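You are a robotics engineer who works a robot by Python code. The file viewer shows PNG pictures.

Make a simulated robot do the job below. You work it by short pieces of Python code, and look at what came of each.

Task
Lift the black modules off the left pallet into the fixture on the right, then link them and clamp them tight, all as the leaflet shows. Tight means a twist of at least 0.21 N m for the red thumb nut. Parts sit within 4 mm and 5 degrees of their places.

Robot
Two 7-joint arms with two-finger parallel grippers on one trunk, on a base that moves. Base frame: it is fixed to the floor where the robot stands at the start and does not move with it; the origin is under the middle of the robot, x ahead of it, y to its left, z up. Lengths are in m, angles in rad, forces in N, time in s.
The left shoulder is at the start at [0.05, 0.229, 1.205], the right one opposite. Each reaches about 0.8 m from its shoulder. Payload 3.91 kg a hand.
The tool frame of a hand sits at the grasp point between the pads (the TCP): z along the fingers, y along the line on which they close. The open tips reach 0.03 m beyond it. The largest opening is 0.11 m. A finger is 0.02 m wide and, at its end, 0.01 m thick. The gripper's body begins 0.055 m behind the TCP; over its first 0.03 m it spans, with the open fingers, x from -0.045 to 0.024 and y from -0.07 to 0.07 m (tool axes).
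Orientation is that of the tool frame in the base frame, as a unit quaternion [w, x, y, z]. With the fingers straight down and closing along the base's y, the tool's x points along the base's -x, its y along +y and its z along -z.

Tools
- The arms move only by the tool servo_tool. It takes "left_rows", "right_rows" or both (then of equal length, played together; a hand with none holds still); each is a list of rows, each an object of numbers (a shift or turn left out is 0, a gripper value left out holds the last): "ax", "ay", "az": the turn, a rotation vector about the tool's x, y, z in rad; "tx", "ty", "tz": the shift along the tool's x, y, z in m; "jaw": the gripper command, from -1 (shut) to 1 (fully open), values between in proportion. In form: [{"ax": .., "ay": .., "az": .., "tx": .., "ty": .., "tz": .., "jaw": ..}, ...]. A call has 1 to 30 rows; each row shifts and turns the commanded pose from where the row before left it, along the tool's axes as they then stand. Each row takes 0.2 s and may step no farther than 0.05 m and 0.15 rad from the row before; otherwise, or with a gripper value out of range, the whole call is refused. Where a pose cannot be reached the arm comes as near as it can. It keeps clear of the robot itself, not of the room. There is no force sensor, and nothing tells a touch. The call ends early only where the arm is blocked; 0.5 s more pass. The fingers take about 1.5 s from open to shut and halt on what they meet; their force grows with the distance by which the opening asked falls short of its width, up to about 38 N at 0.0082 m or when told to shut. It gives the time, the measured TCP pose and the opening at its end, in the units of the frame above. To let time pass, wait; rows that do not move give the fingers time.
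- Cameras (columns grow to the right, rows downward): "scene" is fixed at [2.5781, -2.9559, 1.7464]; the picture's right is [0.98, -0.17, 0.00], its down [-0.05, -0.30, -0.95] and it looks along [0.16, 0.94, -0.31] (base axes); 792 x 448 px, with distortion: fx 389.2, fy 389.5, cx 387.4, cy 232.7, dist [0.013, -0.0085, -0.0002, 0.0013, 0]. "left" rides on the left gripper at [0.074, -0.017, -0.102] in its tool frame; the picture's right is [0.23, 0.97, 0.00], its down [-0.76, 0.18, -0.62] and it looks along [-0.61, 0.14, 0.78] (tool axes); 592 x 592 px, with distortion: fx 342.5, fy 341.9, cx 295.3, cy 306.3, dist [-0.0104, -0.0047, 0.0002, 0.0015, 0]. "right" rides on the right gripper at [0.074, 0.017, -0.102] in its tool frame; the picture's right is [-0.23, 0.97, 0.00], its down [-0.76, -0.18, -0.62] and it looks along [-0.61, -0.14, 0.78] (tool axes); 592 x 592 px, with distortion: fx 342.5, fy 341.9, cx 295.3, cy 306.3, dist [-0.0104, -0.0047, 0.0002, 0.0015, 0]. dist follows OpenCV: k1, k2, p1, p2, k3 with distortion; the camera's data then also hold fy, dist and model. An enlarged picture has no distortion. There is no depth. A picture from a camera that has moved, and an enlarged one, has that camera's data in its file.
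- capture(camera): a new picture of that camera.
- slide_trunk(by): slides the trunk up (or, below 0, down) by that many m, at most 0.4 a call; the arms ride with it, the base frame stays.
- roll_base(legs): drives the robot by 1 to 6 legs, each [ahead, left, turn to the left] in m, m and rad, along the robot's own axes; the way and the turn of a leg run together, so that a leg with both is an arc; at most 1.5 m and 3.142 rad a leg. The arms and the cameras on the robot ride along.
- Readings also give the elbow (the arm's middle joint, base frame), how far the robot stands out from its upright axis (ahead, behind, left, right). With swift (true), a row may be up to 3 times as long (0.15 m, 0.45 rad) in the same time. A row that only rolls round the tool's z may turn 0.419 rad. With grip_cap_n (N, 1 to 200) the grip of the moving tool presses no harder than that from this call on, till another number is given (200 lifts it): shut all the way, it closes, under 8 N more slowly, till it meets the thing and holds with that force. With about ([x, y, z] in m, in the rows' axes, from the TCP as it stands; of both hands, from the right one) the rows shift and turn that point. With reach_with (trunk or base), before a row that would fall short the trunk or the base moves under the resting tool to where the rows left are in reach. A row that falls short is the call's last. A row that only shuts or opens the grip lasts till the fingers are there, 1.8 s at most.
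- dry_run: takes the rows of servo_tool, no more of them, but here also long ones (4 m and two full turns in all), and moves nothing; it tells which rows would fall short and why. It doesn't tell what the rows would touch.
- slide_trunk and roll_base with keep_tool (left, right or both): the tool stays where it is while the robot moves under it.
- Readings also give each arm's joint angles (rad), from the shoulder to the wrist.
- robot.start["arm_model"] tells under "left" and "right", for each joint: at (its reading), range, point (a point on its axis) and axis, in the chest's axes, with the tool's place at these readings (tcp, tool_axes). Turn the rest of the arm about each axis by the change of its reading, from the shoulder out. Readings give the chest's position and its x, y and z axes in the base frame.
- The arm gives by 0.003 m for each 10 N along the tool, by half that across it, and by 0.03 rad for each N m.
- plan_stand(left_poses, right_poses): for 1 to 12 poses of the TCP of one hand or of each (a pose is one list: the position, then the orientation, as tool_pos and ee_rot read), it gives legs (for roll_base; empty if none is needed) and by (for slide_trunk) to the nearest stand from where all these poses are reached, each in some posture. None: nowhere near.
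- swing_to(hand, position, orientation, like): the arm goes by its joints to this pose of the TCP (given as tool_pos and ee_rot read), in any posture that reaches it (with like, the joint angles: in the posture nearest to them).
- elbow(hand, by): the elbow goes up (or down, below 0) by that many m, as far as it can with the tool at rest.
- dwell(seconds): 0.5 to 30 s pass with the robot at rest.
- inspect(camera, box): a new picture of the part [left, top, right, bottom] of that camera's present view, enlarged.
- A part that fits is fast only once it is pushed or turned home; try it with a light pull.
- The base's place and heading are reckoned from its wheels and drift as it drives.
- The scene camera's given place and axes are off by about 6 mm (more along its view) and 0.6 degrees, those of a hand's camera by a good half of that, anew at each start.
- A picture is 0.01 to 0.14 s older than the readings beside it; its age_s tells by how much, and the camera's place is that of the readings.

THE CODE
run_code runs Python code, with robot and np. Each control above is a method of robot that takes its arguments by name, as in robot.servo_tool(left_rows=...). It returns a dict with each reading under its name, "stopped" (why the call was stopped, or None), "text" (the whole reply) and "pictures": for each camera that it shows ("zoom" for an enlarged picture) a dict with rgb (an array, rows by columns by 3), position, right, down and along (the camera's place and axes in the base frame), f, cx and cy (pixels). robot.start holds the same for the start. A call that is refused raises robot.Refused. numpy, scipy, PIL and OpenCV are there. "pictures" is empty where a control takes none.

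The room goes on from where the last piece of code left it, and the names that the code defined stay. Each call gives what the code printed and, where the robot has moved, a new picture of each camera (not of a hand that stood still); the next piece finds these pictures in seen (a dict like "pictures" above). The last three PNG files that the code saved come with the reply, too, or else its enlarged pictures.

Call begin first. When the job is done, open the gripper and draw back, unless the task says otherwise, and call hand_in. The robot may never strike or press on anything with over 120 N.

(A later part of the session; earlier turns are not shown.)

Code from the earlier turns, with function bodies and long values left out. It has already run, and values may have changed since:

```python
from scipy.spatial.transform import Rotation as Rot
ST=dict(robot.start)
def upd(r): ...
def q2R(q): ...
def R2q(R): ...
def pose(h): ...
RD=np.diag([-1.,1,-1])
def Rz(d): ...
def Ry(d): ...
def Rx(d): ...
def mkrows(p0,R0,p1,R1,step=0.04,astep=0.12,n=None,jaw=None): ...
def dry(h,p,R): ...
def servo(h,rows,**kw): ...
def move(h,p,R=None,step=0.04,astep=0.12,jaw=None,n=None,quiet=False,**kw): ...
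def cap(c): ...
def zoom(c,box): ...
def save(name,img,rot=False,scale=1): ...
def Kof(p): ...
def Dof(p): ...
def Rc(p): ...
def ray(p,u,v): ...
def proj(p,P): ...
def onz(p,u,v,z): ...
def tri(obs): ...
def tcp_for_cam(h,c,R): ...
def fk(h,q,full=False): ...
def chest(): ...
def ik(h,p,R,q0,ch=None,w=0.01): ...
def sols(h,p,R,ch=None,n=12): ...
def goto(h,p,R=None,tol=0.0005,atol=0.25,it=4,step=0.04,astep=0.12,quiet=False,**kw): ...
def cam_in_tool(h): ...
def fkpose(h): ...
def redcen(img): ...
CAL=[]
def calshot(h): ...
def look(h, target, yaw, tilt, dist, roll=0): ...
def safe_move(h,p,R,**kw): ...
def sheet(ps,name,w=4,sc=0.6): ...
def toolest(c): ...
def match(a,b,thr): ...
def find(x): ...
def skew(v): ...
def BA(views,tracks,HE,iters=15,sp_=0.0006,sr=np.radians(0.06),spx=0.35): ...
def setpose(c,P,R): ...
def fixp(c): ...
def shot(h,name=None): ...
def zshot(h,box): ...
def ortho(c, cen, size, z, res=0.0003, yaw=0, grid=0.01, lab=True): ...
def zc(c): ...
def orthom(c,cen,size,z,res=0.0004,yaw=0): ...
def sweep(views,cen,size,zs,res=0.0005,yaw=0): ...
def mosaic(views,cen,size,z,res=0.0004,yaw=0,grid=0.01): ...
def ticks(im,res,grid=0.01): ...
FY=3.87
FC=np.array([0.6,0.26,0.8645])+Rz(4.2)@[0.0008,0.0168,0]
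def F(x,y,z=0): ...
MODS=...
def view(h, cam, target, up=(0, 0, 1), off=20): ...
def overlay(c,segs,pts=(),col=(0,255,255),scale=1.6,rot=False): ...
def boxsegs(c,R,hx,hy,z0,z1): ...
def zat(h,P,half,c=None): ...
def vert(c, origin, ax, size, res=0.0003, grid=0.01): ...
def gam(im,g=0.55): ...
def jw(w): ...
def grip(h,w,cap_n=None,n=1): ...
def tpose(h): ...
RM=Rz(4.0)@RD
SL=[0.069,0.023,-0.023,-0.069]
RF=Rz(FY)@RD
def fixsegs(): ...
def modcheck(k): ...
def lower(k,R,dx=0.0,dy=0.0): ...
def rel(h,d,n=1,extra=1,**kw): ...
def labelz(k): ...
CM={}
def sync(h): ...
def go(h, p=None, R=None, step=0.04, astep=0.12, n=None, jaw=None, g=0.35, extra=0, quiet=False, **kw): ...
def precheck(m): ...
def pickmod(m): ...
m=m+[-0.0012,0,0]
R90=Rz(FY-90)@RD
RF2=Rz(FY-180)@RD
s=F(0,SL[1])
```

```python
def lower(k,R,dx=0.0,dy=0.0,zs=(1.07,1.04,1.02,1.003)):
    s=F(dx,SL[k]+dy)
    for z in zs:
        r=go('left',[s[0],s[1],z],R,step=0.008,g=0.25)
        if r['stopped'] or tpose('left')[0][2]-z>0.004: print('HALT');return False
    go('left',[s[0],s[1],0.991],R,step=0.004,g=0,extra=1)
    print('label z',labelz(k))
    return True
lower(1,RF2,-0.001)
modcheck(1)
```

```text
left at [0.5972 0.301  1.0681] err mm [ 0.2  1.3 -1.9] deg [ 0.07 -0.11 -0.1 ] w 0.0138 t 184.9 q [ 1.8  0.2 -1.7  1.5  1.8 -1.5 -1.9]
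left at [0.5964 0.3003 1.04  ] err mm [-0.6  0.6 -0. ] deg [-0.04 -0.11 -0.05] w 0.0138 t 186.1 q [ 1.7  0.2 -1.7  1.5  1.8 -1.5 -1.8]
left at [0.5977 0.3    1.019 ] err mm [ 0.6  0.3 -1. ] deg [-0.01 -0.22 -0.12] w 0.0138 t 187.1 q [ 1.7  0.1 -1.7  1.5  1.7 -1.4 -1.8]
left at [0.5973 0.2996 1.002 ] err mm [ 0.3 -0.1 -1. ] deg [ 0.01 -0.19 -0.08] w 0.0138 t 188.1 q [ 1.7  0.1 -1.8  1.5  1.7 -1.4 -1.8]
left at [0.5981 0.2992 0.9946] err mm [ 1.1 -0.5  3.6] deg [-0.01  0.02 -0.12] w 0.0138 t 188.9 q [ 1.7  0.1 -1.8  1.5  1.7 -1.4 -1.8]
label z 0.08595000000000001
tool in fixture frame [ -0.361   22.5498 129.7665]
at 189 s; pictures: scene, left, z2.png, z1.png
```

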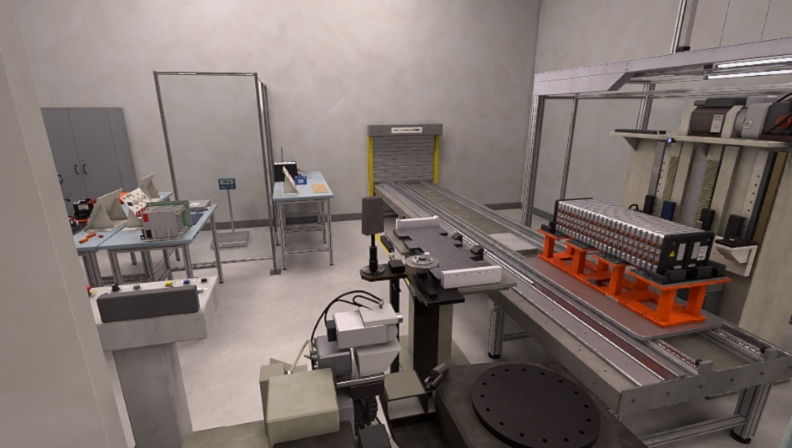

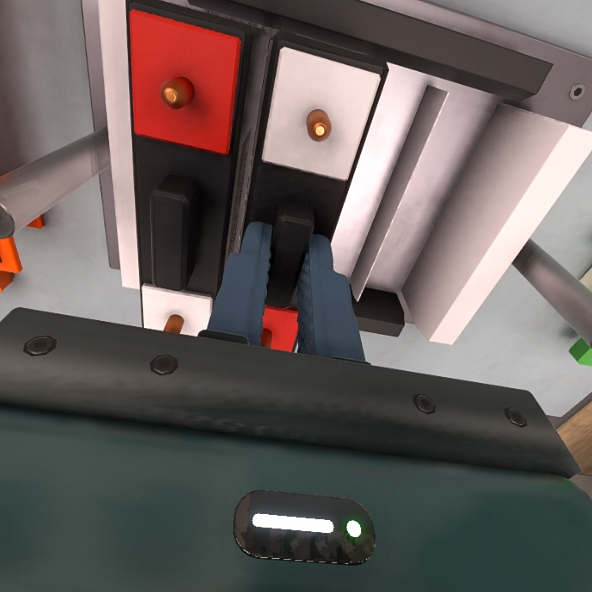

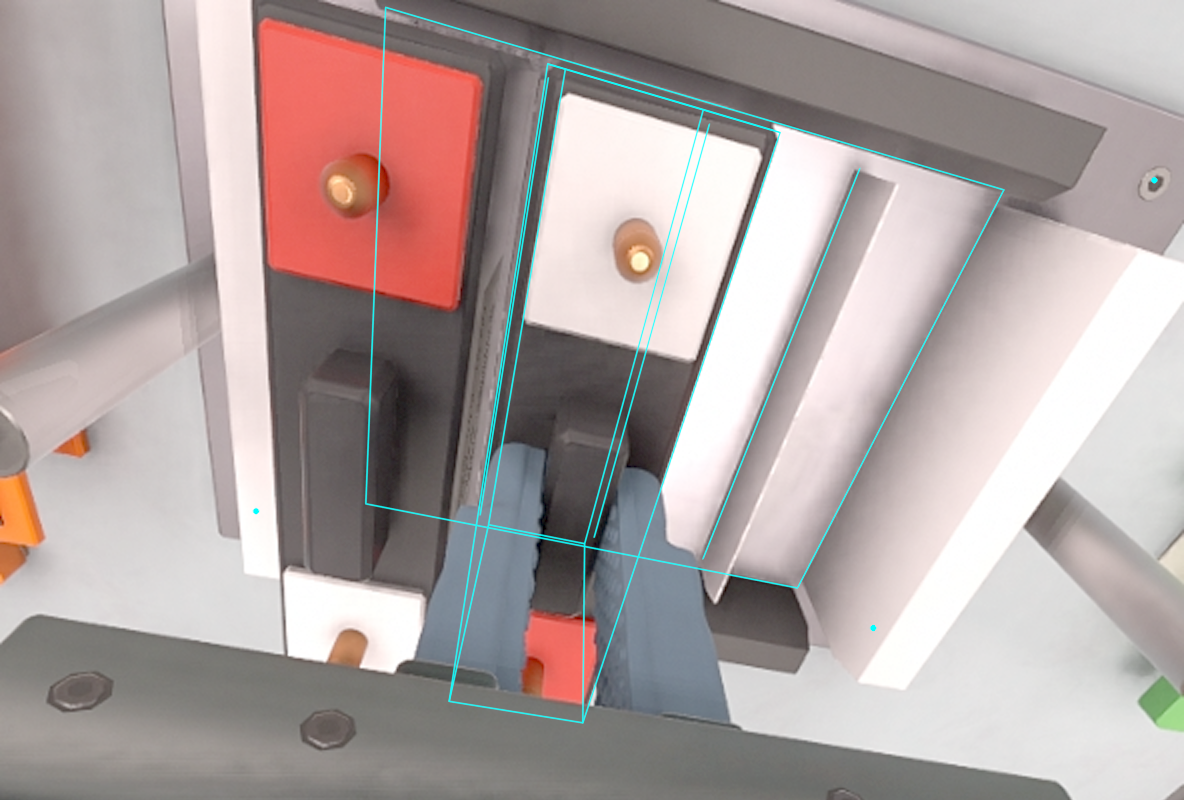

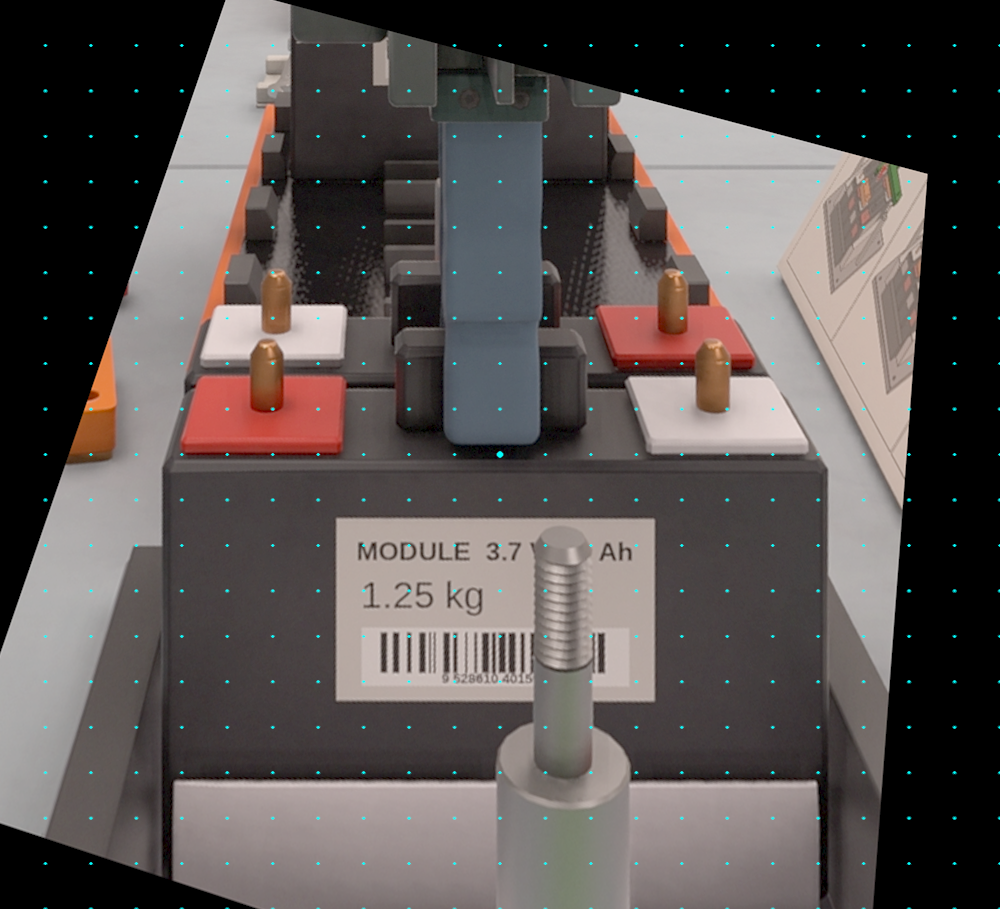

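```python
def release():
    go('left',CM['left'][0]+[0,0,0.002],g=0,quiet=True)
    grip('left',0.028)
    go('left',CM['left'][0]+[0,0,0.03],step=0.01,quiet=True)
    go('left',CM['left'][0]+[0,0,0.11],step=0.04)
release()
go('left',[0.58,0.48,1.14],R90,astep=0.14)
m=MODS[2]+Rz(4.2)@[-0.0003,0,0]
go('left',[m[0],m[1],1.13],RM,astep=0.14,jaw=jw(0.045))
go('left',[m[0],m[1],1.065],RM,step=0.03,extra=1)
precheck(m)
```

```text
left width 0.0279
left at [0.5979 0.2987 1.1317] err mm [ 0.7 -1.2 -1.8] deg [-0.12 -0.08 -0.  ] w 0.0279 t 193.2 q [ 1.9  0.1 -1.6  1.4  1.9 -1.6 -1.9]
left at [0.5793 0.4803 1.1404] err mm [-0.7  0.3  0.4] deg [-0.15  0.25  0.04] w 0.0279 t 196.1 q [ 2.1  0.7 -1.8  1.7  2.  -1.6 -0.5]
left at [0.5792 0.6886 1.132 ] err mm [ 2.1 -0.3  2. ] deg [-0.09 -0.09  0.24] w 0.0449 t 198.8 q [ 2.2  1.  -2.   1.6  1.9 -1.6  0.5]
left at [0.5775 0.6896 1.0652] err mm [0.4 0.7 0.2] deg [ 0.19 -0.08  0.  ] w 0.0449 t 199.9 q [ 2.1  1.1 -2.1  1.7  1.8 -1.5  0.5]
at 200 s; pictures: scene, left, z2.png
```

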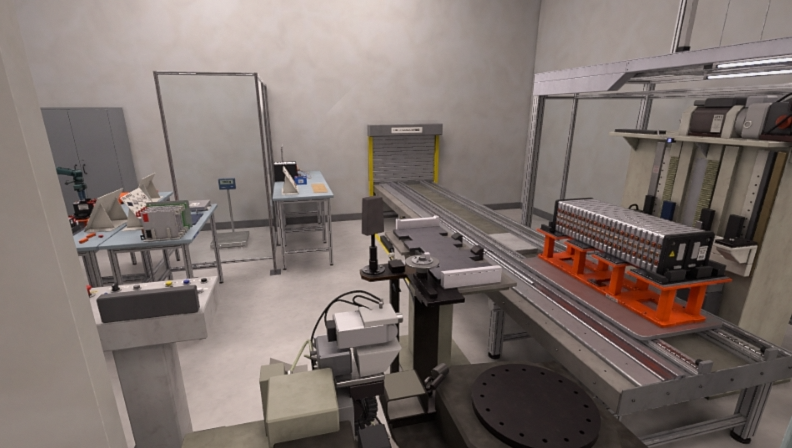

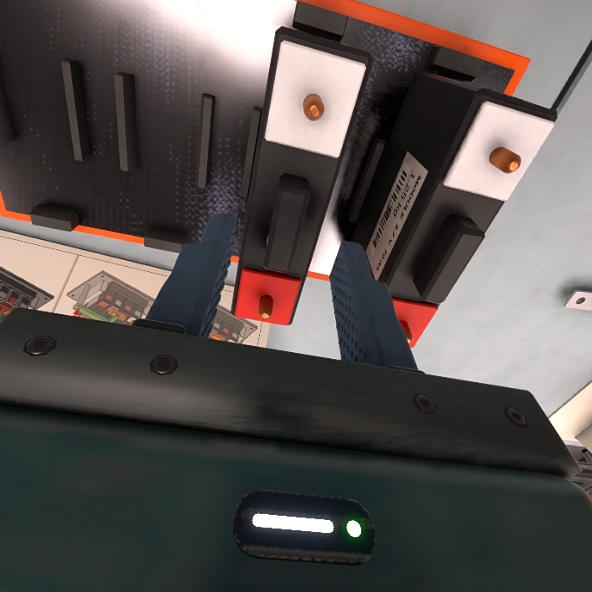

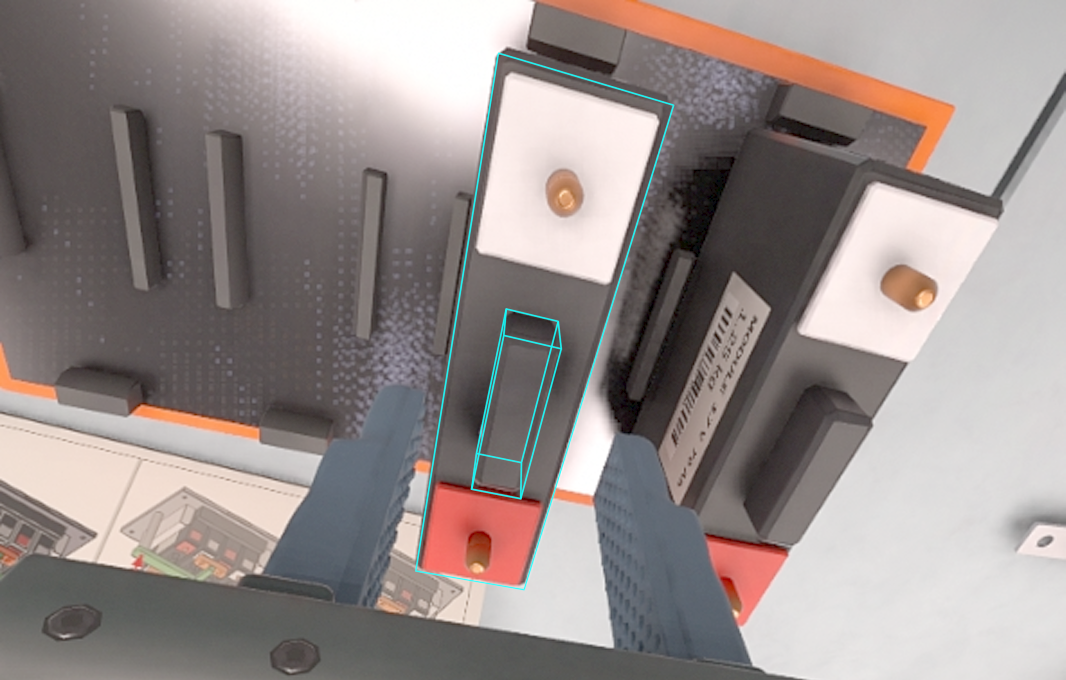

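```python
m=m+[0,-0.0007,0]
pickmod(m)
s=F(0,SL[2])
go('left',[s[0],s[1],1.185],RF,step=0.03)
go('left',[s[0],s[1],1.12],RF,step=0.02,extra=1)
go('left',[s[0],s[1],1.10],RF,step=0.01,extra=1)
modcheck(2)
```

```text
left at [0.5767 0.689  1.0376] err mm [-0.4  0.7 -0.4] deg [ 0.17 -0.06 -0.01] w 0.0449 t 201.0 q [ 2.   1.1 -2.1  1.7  1.8 -1.4  0.5]
left width 0.0141
left at [0.5768 0.6872 1.0671] err mm [-0.3 -1.1 -0.9] deg [0.05 0.01 0.03] w 0.0141 t 203.5 q [ 2.1  1.1 -2.1  1.7  1.8 -1.5  0.5]
left at [0.5778 0.6888 1.1821] err mm [ 0.7  0.6 -2.9] deg [0.03 0.01 0.01] w 0.0141 t 204.8 q [ 2.3  1.  -2.   1.5  1.9 -1.8  0.5]
left at [0.5997 0.2557 1.1877] err mm [-1.5  1.9  2.7] deg [ 0.14  0.23 -0.4 ] w 0.0141 t 209.0 q [ 2.1 -0.1 -1.8  1.1  2.2 -1.6  1.1]
left at [0.6011 0.2541 1.1207] err mm [-0.1  0.3  0.7] deg [ 0.1   0.21 -0.28] w 0.0141 t 210.4 q [ 2.  -0.  -1.9  1.2  2.1 -1.4  1.2]
left at [0.6004 0.2526 1.1021] err mm [-0.7 -1.2  2.1] deg [0.04 0.17 0.14] w 0.0141 t 211.4 q [ 2.  -0.  -1.9  1.3  2.1 -1.4  1.2]
tool in fixture frame [ -0.6611 -24.3486 236.3711]
at 212 s; pictures: scene, left, z2.png, z1.png
```

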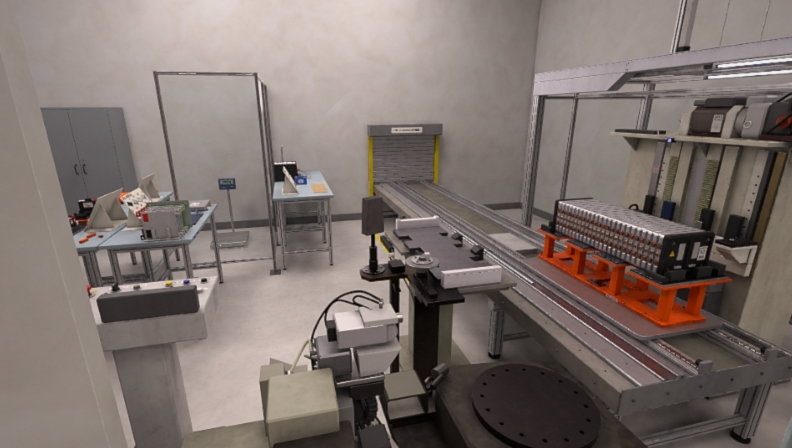

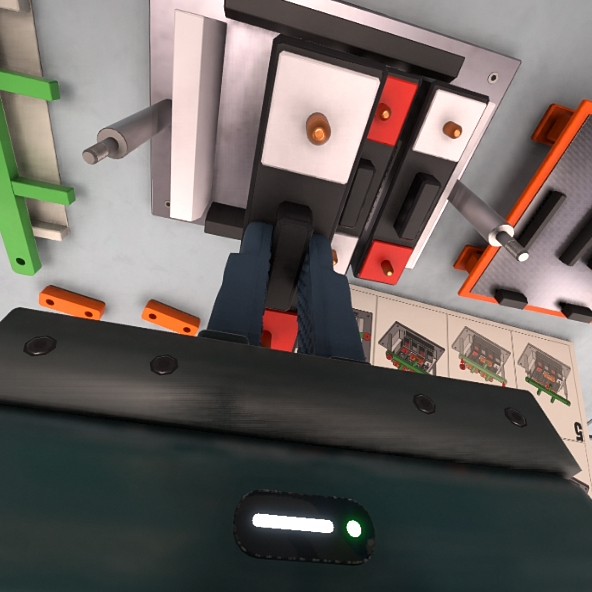

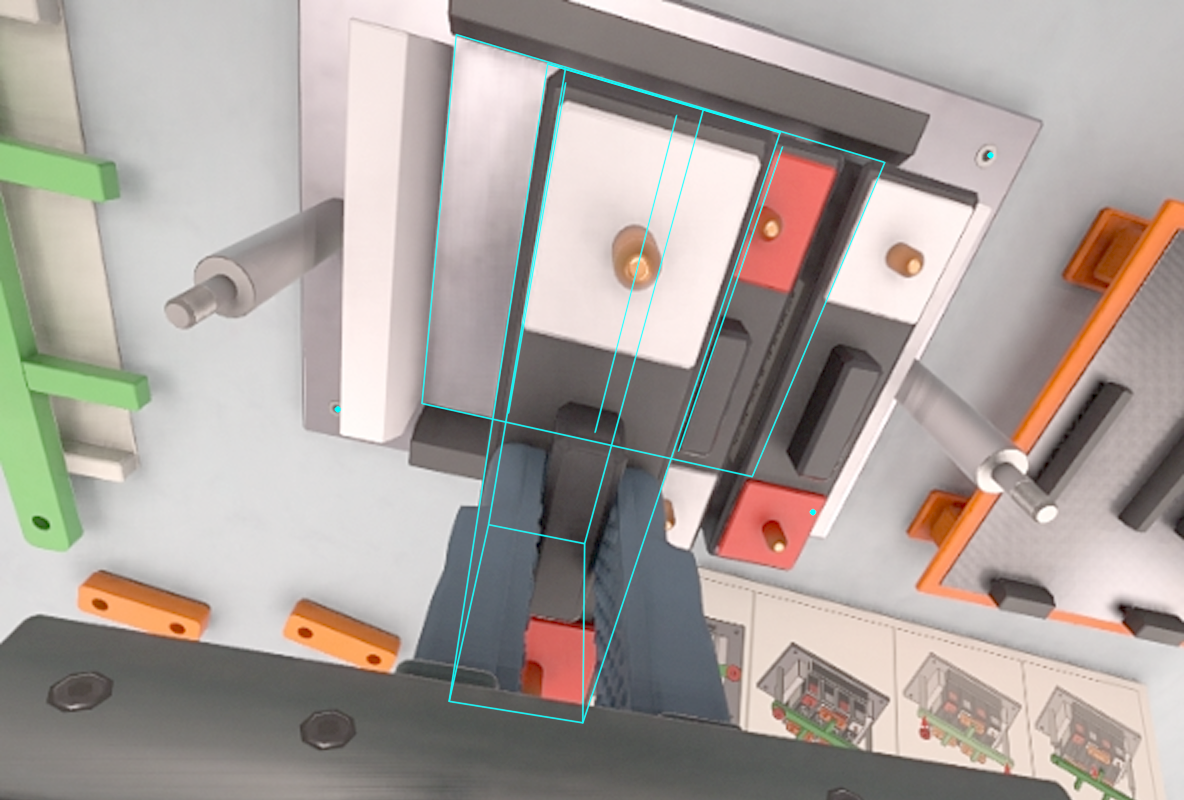

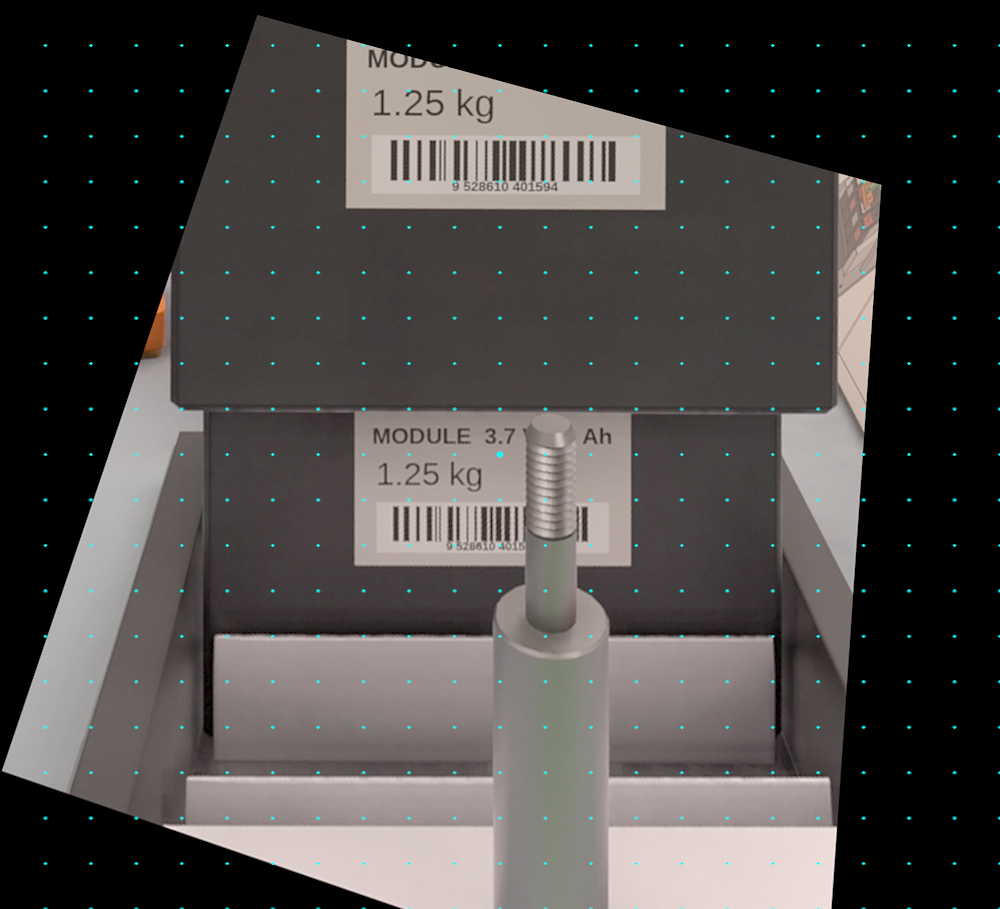

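```python
ok=lower(2,RF,-0.0008,0.0003)
z=zat('right',F(0,SL[2],0.09),90);save('z1',gam(z['rgb']))
```

```text
left at [0.6006 0.2531 1.0702] err mm [ 0.3 -1.   0.2] deg [0.07 0.13 0.16] w 0.0141 t 213.3 q [ 2.  -0.  -1.9  1.3  2.1 -1.3  1.2]
left at [0.5997 0.2553 1.0407] err mm [-0.6  1.2  0.7] deg [0.05 0.04 0.13] w 0.0141 t 214.5 q [ 1.9 -0.  -2.   1.3  2.  -1.3  1.2]
left at [0.6006 0.2543 1.0207] err mm [0.3 0.2 0.7] deg [0.02 0.1  0.11] w 0.0141 t 215.6 q [ 1.9 -0.1 -2.   1.3  2.  -1.3  1.2]
left at [0.5995 0.2529 1.0023] err mm [-0.8 -1.2 -0.7] deg [0.09 0.02 0.14] w 0.0141 t 216.7 q [ 1.9 -0.1 -2.   1.3  2.  -1.2  1.2]
left at [0.6013 0.2536 0.9938] err mm [ 1.  -0.5  2.8] deg [-0.03 -0.09  0.09] w 0.0141 t 217.7 q [ 1.8 -0.1 -2.   1.3  2.  -1.2  1.2]
label z 0.08655000000000002
at 218 s; pictures: scene, left, z1.png
```

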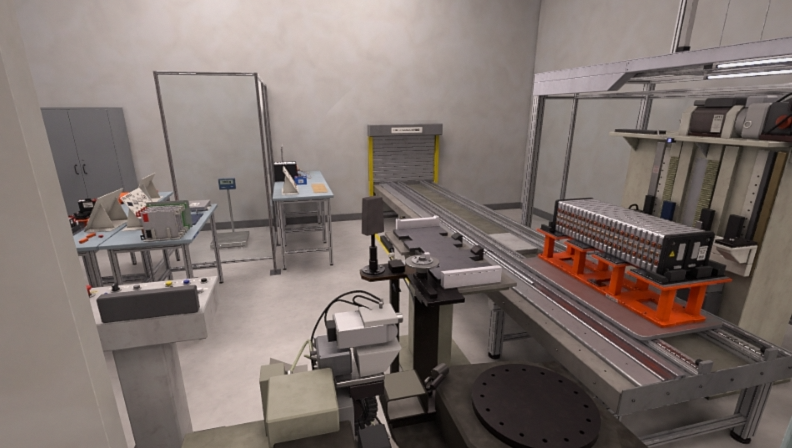

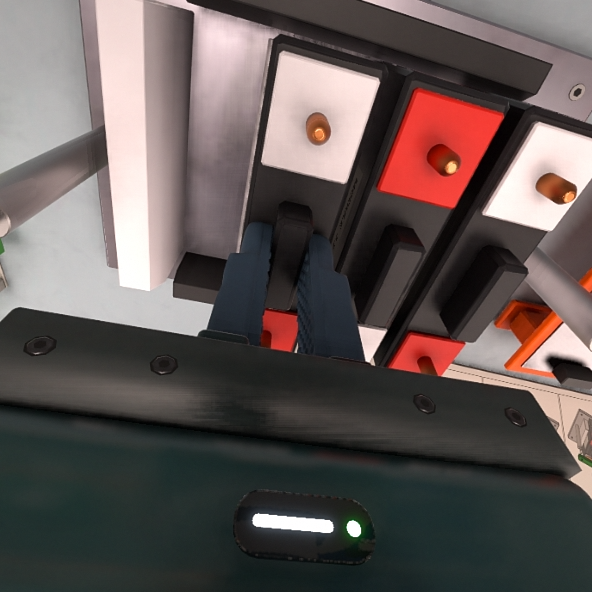

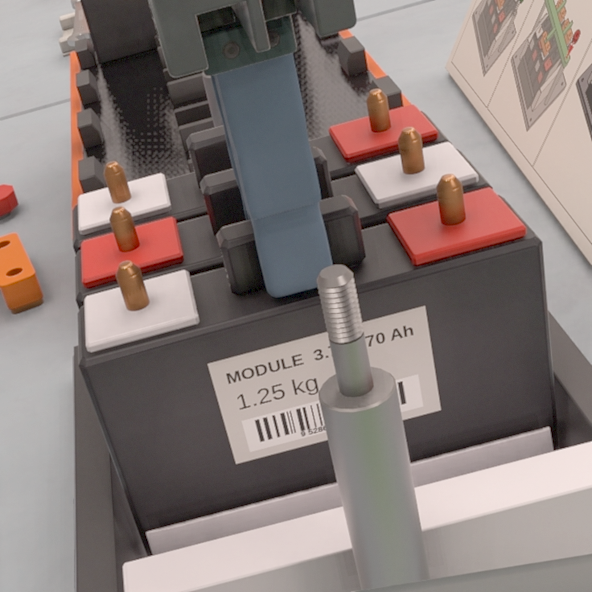

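```python
release()
m=MODS[3]+Rz(4.2)@[-0.0005,-0.0007,0]
go('left',[m[0],m[1],1.13],RM,jaw=jw(0.045))
go('left',[m[0],m[1],1.065],RM,step=0.03,extra=1)
precheck(m)
```

```text
left width 0.0273
left at [0.6006 0.2541 1.1331] err mm [-0.   0.1  0.4] deg [-0.08 -0.04  0.  ] w 0.0273 t 221.8 q [ 2.  -0.  -1.9  1.2  2.1 -1.5  1.2]
left at [0.5698 0.7758 1.1298] err mm [-1.3  1.8 -0.2] deg [-0.06 -0.07 -0.08] w 0.045 t 225.2 q [ 2.2  1.2 -2.1  1.5  1.8 -1.7  0.3]
left at [0.5696 0.7738 1.0635] err mm [-1.6 -0.3 -1.5] deg [-0.07 -0.1  -0.1 ] w 0.045 t 226.5 q [ 2.1  1.2 -2.1  1.5  1.8 -1.5  0.3]
at 227 s; pictures: scene, left, z2.png
```

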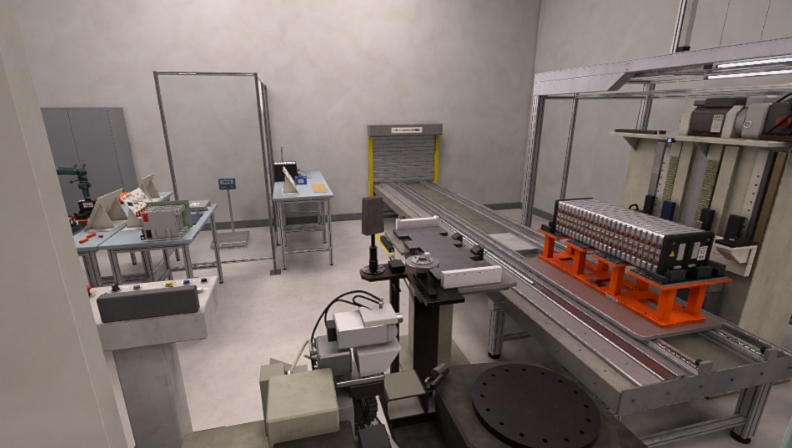

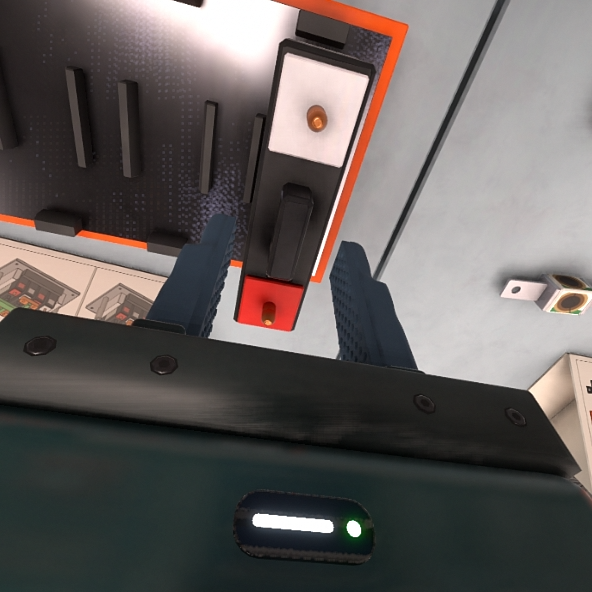

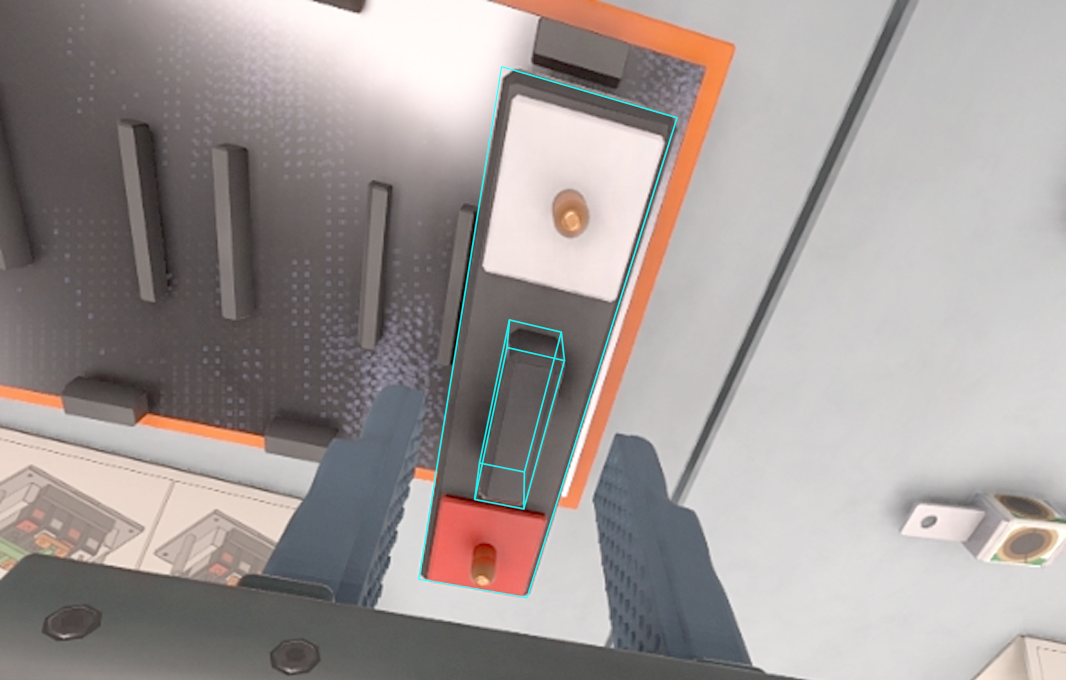

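```python
m=m+[0.0015,0,0]
pickmod(m)
go('left',[0.58,0.50,1.185],R90,astep=0.1)
s=F(0,SL[3])
print(dry('left',[s[0],s[1],1.185],RF2))
go('left',[s[0],s[1],1.185],RF2,astep=0.1)
go('left',[s[0],s[1],1.12],RF2,step=0.02,extra=1)
go('left',[s[0],s[1],1.10],RF2,step=0.01,extra=1)
modcheck(3)
```

```text
left at [0.5735 0.7745 1.0374] err mm [ 0.9  0.4 -0.6] deg [-0.08 -0.08 -0.11] w 0.045 t 227.6 q [ 2.   1.2 -2.1  1.5  1.7 -1.5  0.3]
left width 0.0136
left at [0.5736 0.7743 1.069 ] err mm [0.9 0.2 1. ] deg [-0.08 -0.08 -0.08] w 0.0136 t 231.0 q [ 2.1  1.2 -2.1  1.5  1.8 -1.5  0.3]
left at [0.5729 0.7713 1.1868] err mm [ 0.2 -2.7  1.8] deg [-0.15 -0.08 -0.12] w 0.0136 t 232.2 q [ 2.3  1.1 -2.   1.4  1.8 -1.8  0.2]
left at [0.5802 0.4994 1.1851] err mm [ 0.2 -0.6  0.1] deg [ 0.22 -0.31  0.16] w 0.0136 t 236.0 q [ 2.1  0.7 -1.8  1.7  2.  -1.7 -0.6]
every row is in reach
left at [0.6045 0.2087 1.1824] err mm [ 0.3  0.8 -2.6] deg [0.04 0.21 0.16] w 0.0136 t 240.3 q [ 2.  -0.2 -1.6  0.9  1.9 -1.7 -2. ]
left at [0.6057 0.2083 1.119 ] err mm [ 1.4  0.3 -1. ] deg [-0.    0.17  0.18] w 0.0136 t 241.5 q [ 1.9 -0.2 -1.6  1.   1.9 -1.6 -1.9]
left at [0.6052 0.2078 1.1004] err mm [ 1.  -0.2  0.4] deg [ 0.01  0.06 -0.03] w 0.0136 t 242.5 q [ 1.8 -0.2 -1.7  1.1  1.9 -1.6 -1.9]
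tool in fixture frame [  0.6749 -69.0556 235.557 ]
at 243 s; pictures: scene, left, z2.png, z1.png
```

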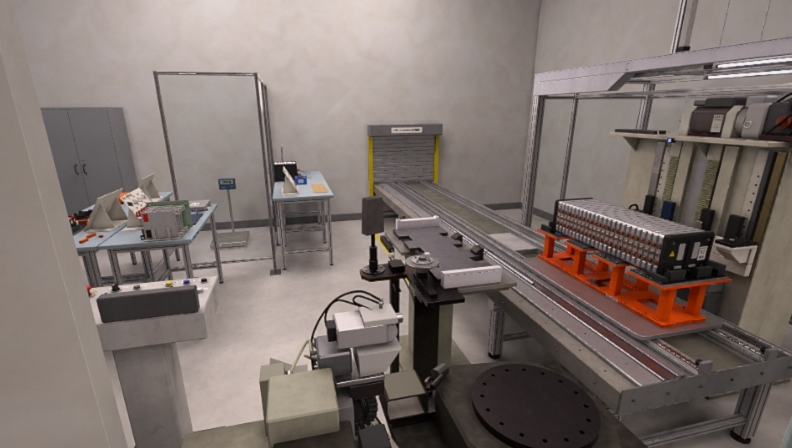

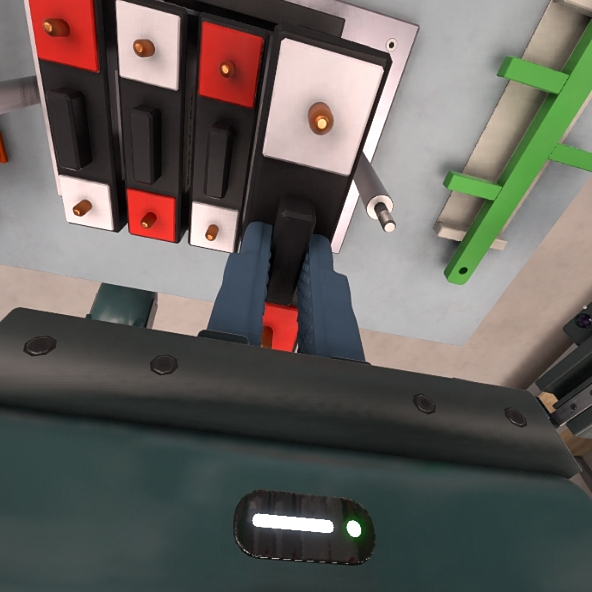

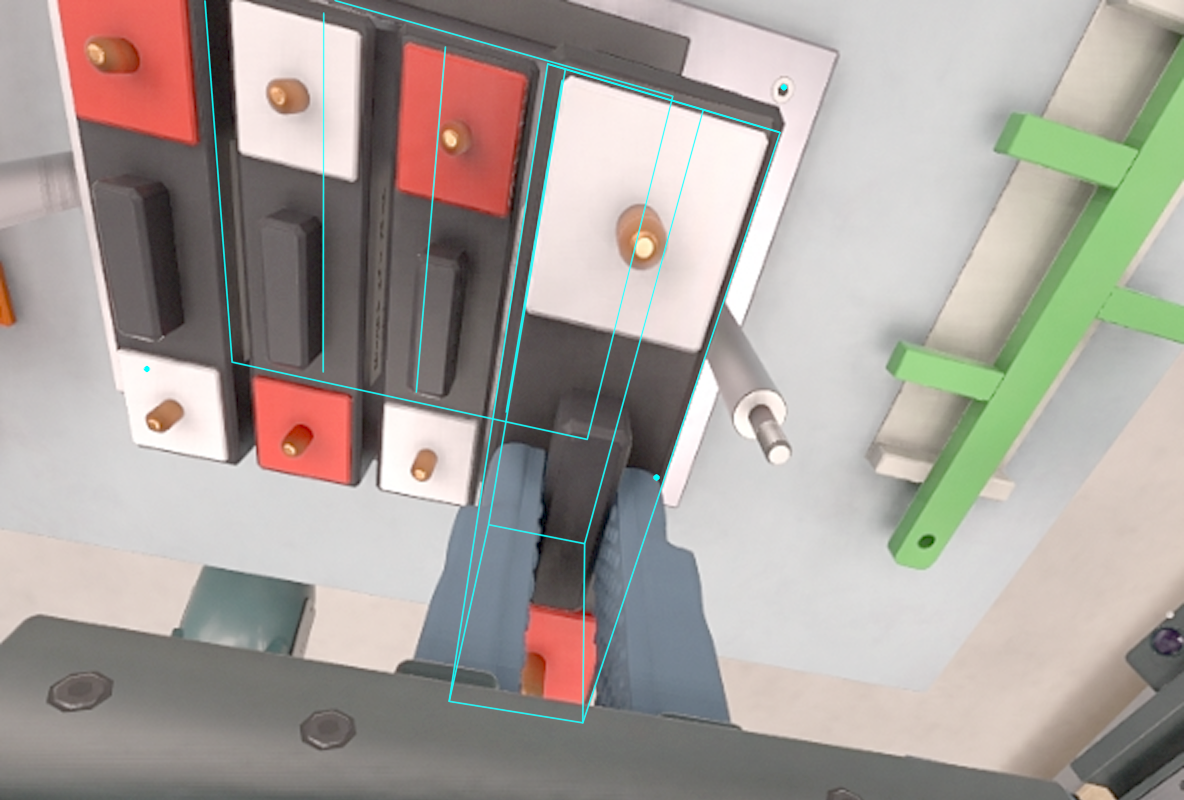

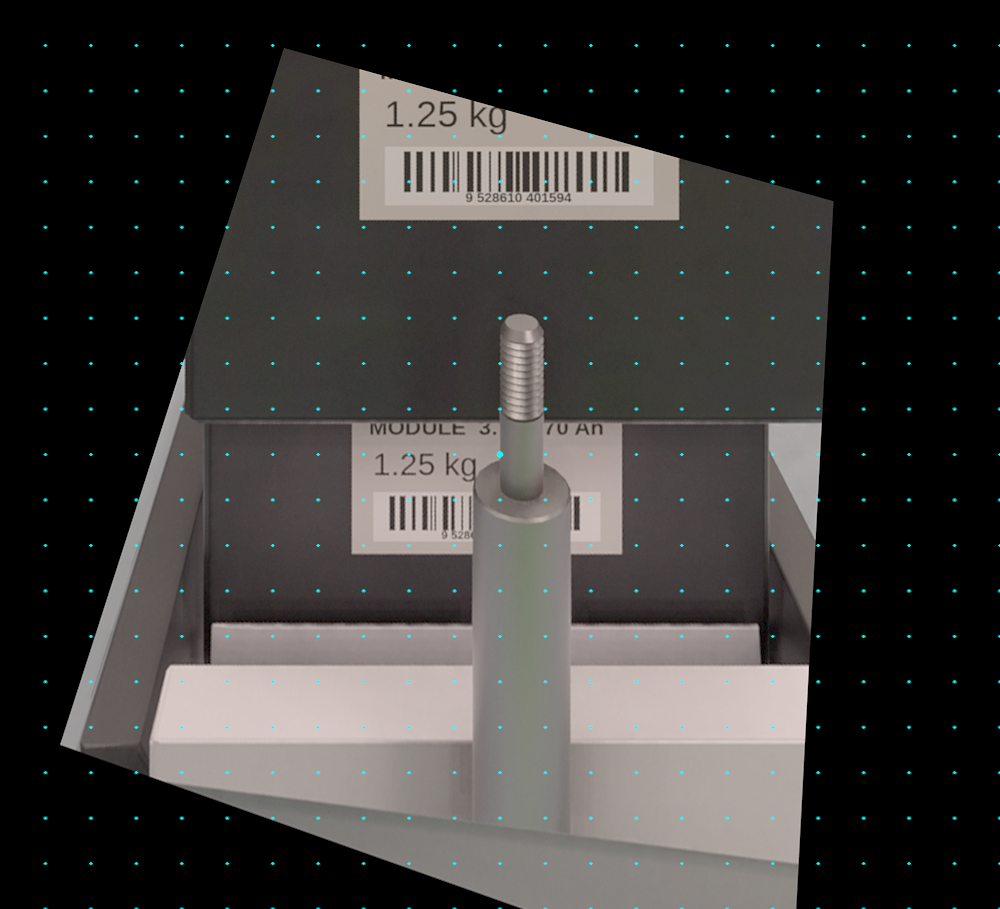

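```python
s=F(-0.003,SL[3]);go('left',[s[0],s[1],1.095],RF2,extra=1)
ok=lower(3,RF2,-0.003,0.0)
z=zat('right',F(0,SL[3],0.09),110);save('z1',gam(z['rgb']))
```

```text
left at [0.6029 0.2088 1.0971] err mm [1.7 1.  2.1] deg [-0.05 -0.03 -0.01] w 0.0136 t 243.5 q [ 1.8 -0.2 -1.7  1.1  1.9 -1.6 -1.9]
left at [0.6008 0.2073 1.0699] err mm [-0.4 -0.5 -0.1] deg [-0.03  0.04 -0.06] w 0.0136 t 244.6 q [ 1.8 -0.2 -1.7  1.1  1.8 -1.5 -1.9]
left at [0.6008 0.2071 1.0403] err mm [-0.5 -0.7  0.3] deg [-0.01 -0.   -0.02] w 0.0136 t 245.9 q [ 1.7 -0.2 -1.7  1.1  1.8 -1.5 -1.9]
left at [0.6009 0.2074 1.0196] err mm [-0.4 -0.4 -0.4] deg [-0.    0.   -0.03] w 0.0136 t 246.8 q [ 1.7 -0.2 -1.8  1.1  1.8 -1.4 -1.9]
left at [0.5998 0.2087 1.0025] err mm [-1.4  0.9 -0.5] deg [ 0.   -0.03 -0.04] w 0.0136 t 247.7 q [ 1.7 -0.2 -1.8  1.2  1.8 -1.4 -1.9]
left at [0.6011 0.2077 0.9936] err mm [-0.2 -0.1  2.6] deg [-0.07 -0.01 -0.03] w 0.0136 t 248.5 q [ 1.7 -0.2 -1.8  1.1  1.8 -1.4 -1.9]
label z 0.08445000000000001
at 249 s; pictures: scene, left, z1.png
```

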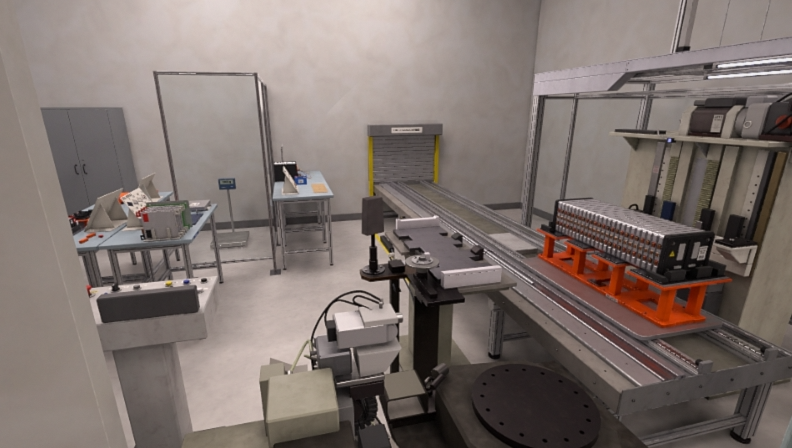

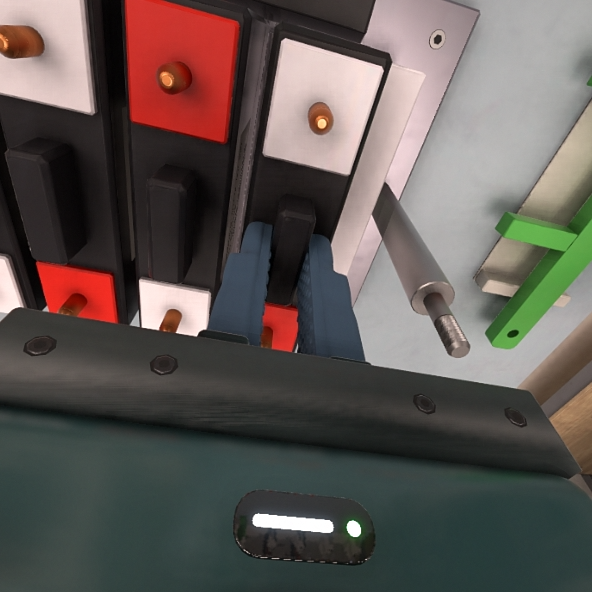

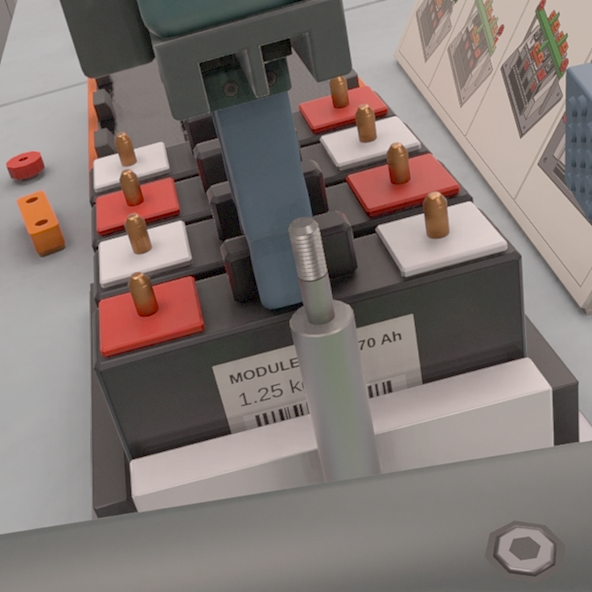

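```python
release()
SV=[]
for yaw,tilt,dist,dT in [(-176,20,0.30,(0,0,0)),(-130,15,0.30,(0,0,0)),(-90,15,0.30,(0,0.0,0)),(-45,15,0.30,(0,0,0)),(0,15,0.30,(0,0,0))]:
    p,R=look('left',F(0,0,0.1)+dT,yaw,tilt,dist);p[2]=max(p[2],1.13)
    go('left',p,R,astep=0.14,jaw=1,extra=2,quiet=True);SV.append(shot('left'))
save('m1',gam(mosaic(SV,FC,(0.17,0.30),0.9655,res=0.00025,yaw=FY),0.7))
a=mosaic(CAL,(0.443,0.54),(0.08,0.1),0.8695,res=0.0002);b=mosaic(CAL,(0.415,0.655),(0.08,0.1),0.8625,res=0.0002)
save('m2',np.hstack([a,b]))
save('m3',mosaic([c for c in CAL if c['h']=='right'],(0.89,0.11),(0.14,0.24),0.869,res=0.00025))
```

```text
left width 0.0278
left at [0.6017 0.2087 1.1324] err mm [ 0.6  0.5 -0.7] deg [ 0.02  0.14 -0.1 ] w 0.0278 t 252.6 q [ 1.9 -0.2 -1.6  1.1  1.9 -1.6 -1.9]
at 261 s; pictures: scene, left, m1.png, m2.png, m3.png
```

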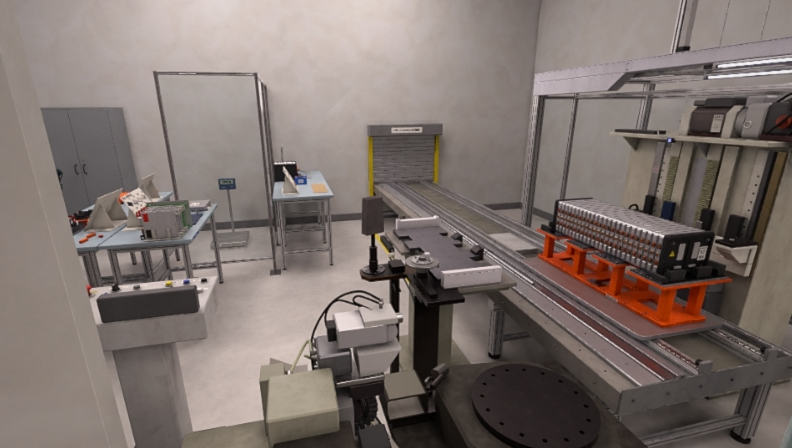

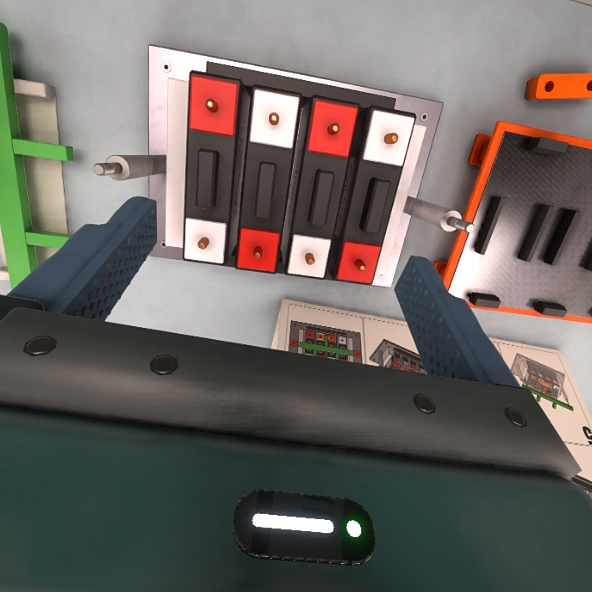

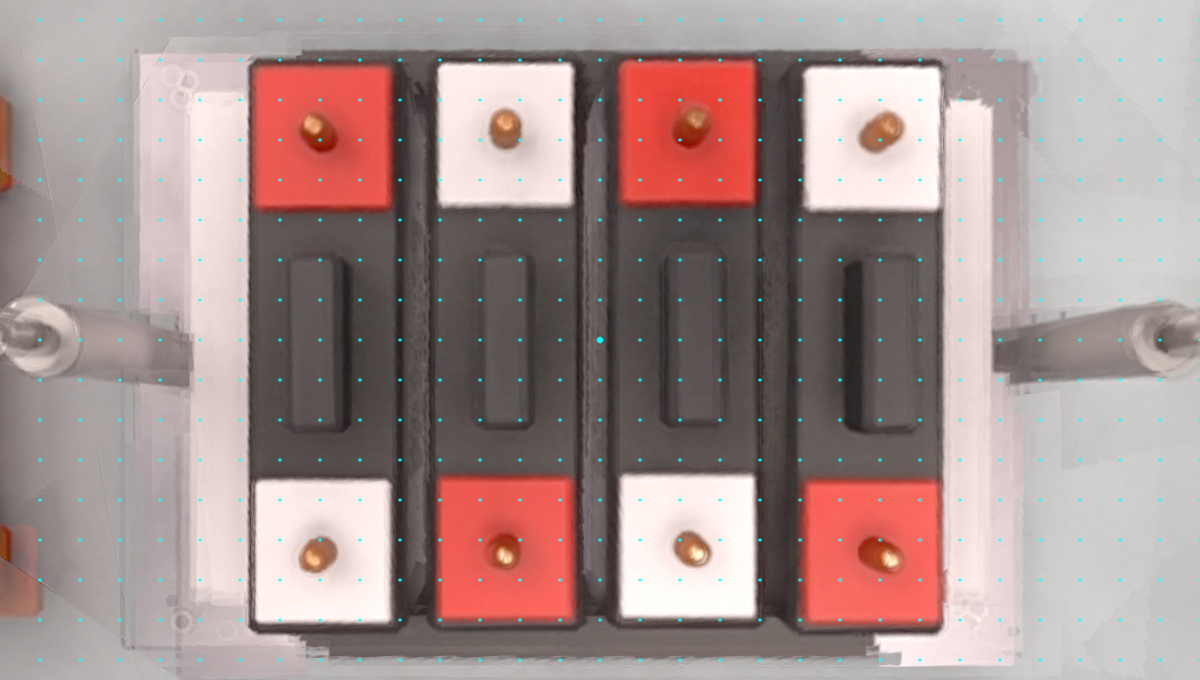

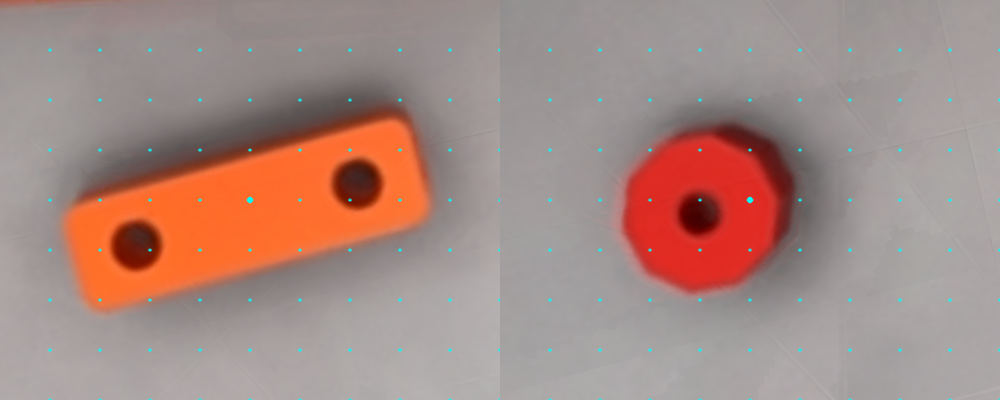

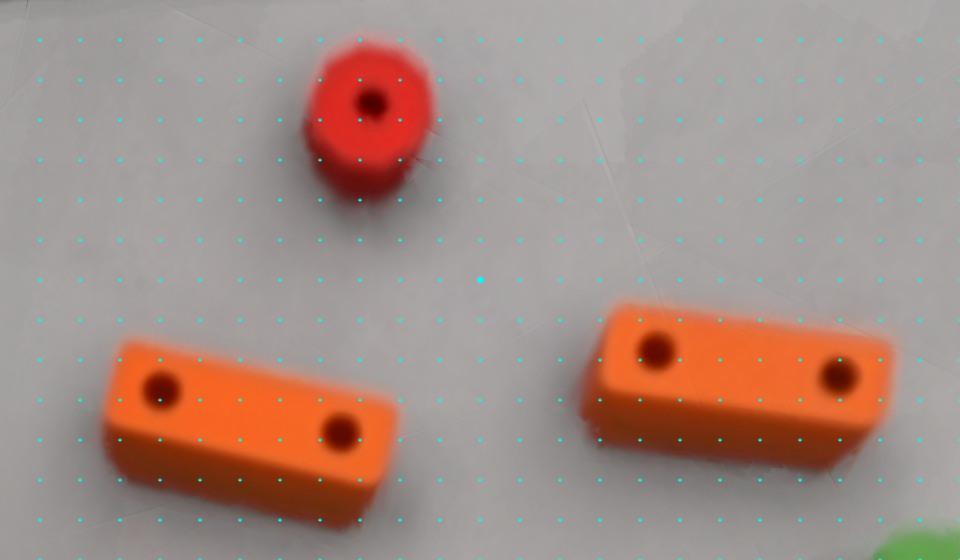

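```python
ZT=0.8535
LA=np.array([0.4401,0.5406,0.8695]);RA=Rz(15.7-90)@RD
print(dry('left',[LA[0],LA[1],1.1],RA))
go('left',[LA[0]+0.02,LA[1],1.13],RA,astep=0.14,jaw=jw(0.05))
print(dry('left',[LA[0],LA[1],0.886],RA))
go('left',[LA[0],LA[1],0.98],RA,step=0.03)
go('left',[LA[0],LA[1],0.915],RA,step=0.02,extra=2)
print(ST['left_elbow'])
def circ(c,R,r,n=24):
    q=[np.array(c)+R@[r*np.cos(a),r*np.sin(a),0] for a in np.linspace(0,2*np.pi,n+1)];return list(zip(q[:-1],q[1:]))
def linksegs(c,R):  # R: x along the link
    return boxsegs(c,R,0.035,0.011,0,0)[:4]+circ(c+R@[0.023,0,0],R,0.005)+circ(c+R@[-0.023,0,0],R,0.005)
z=zshot('left',[180,80,420,320])
save('z1',overlay(z,linksegs(LA,RA),scale=1.4))
```

```text
every row is in reach
left at [0.4603 0.5418 1.1281] err mm [ 0.2  1.2 -1.9] deg [ 0.05 -0.34 -0.24] w 0.0494 t 263.2 q [ 2.2  1.1 -1.8  2.2  2.  -1.6 -0.2]
every row is in reach
left at [0.4405 0.5404 0.9803] err mm [ 0.4 -0.2  0.3] deg [ 0.11 -0.2  -0.13] w 0.0494 t 264.8 q [ 1.9  1.1 -2.1  2.4  1.5 -1.3 -0.1]
left at [0.4414 0.5384 0.9157] err mm [ 1.3 -2.2  0.7] deg [ 0.02 -0.22 -0.11] w 0.0494 t 266.1 q [ 1.7  1.  -2.1  2.3  1.3 -1.2 -0. ]
[0.3323, 0.7925, 1.2238]
at 266 s; pictures: scene, left, z1.png
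```

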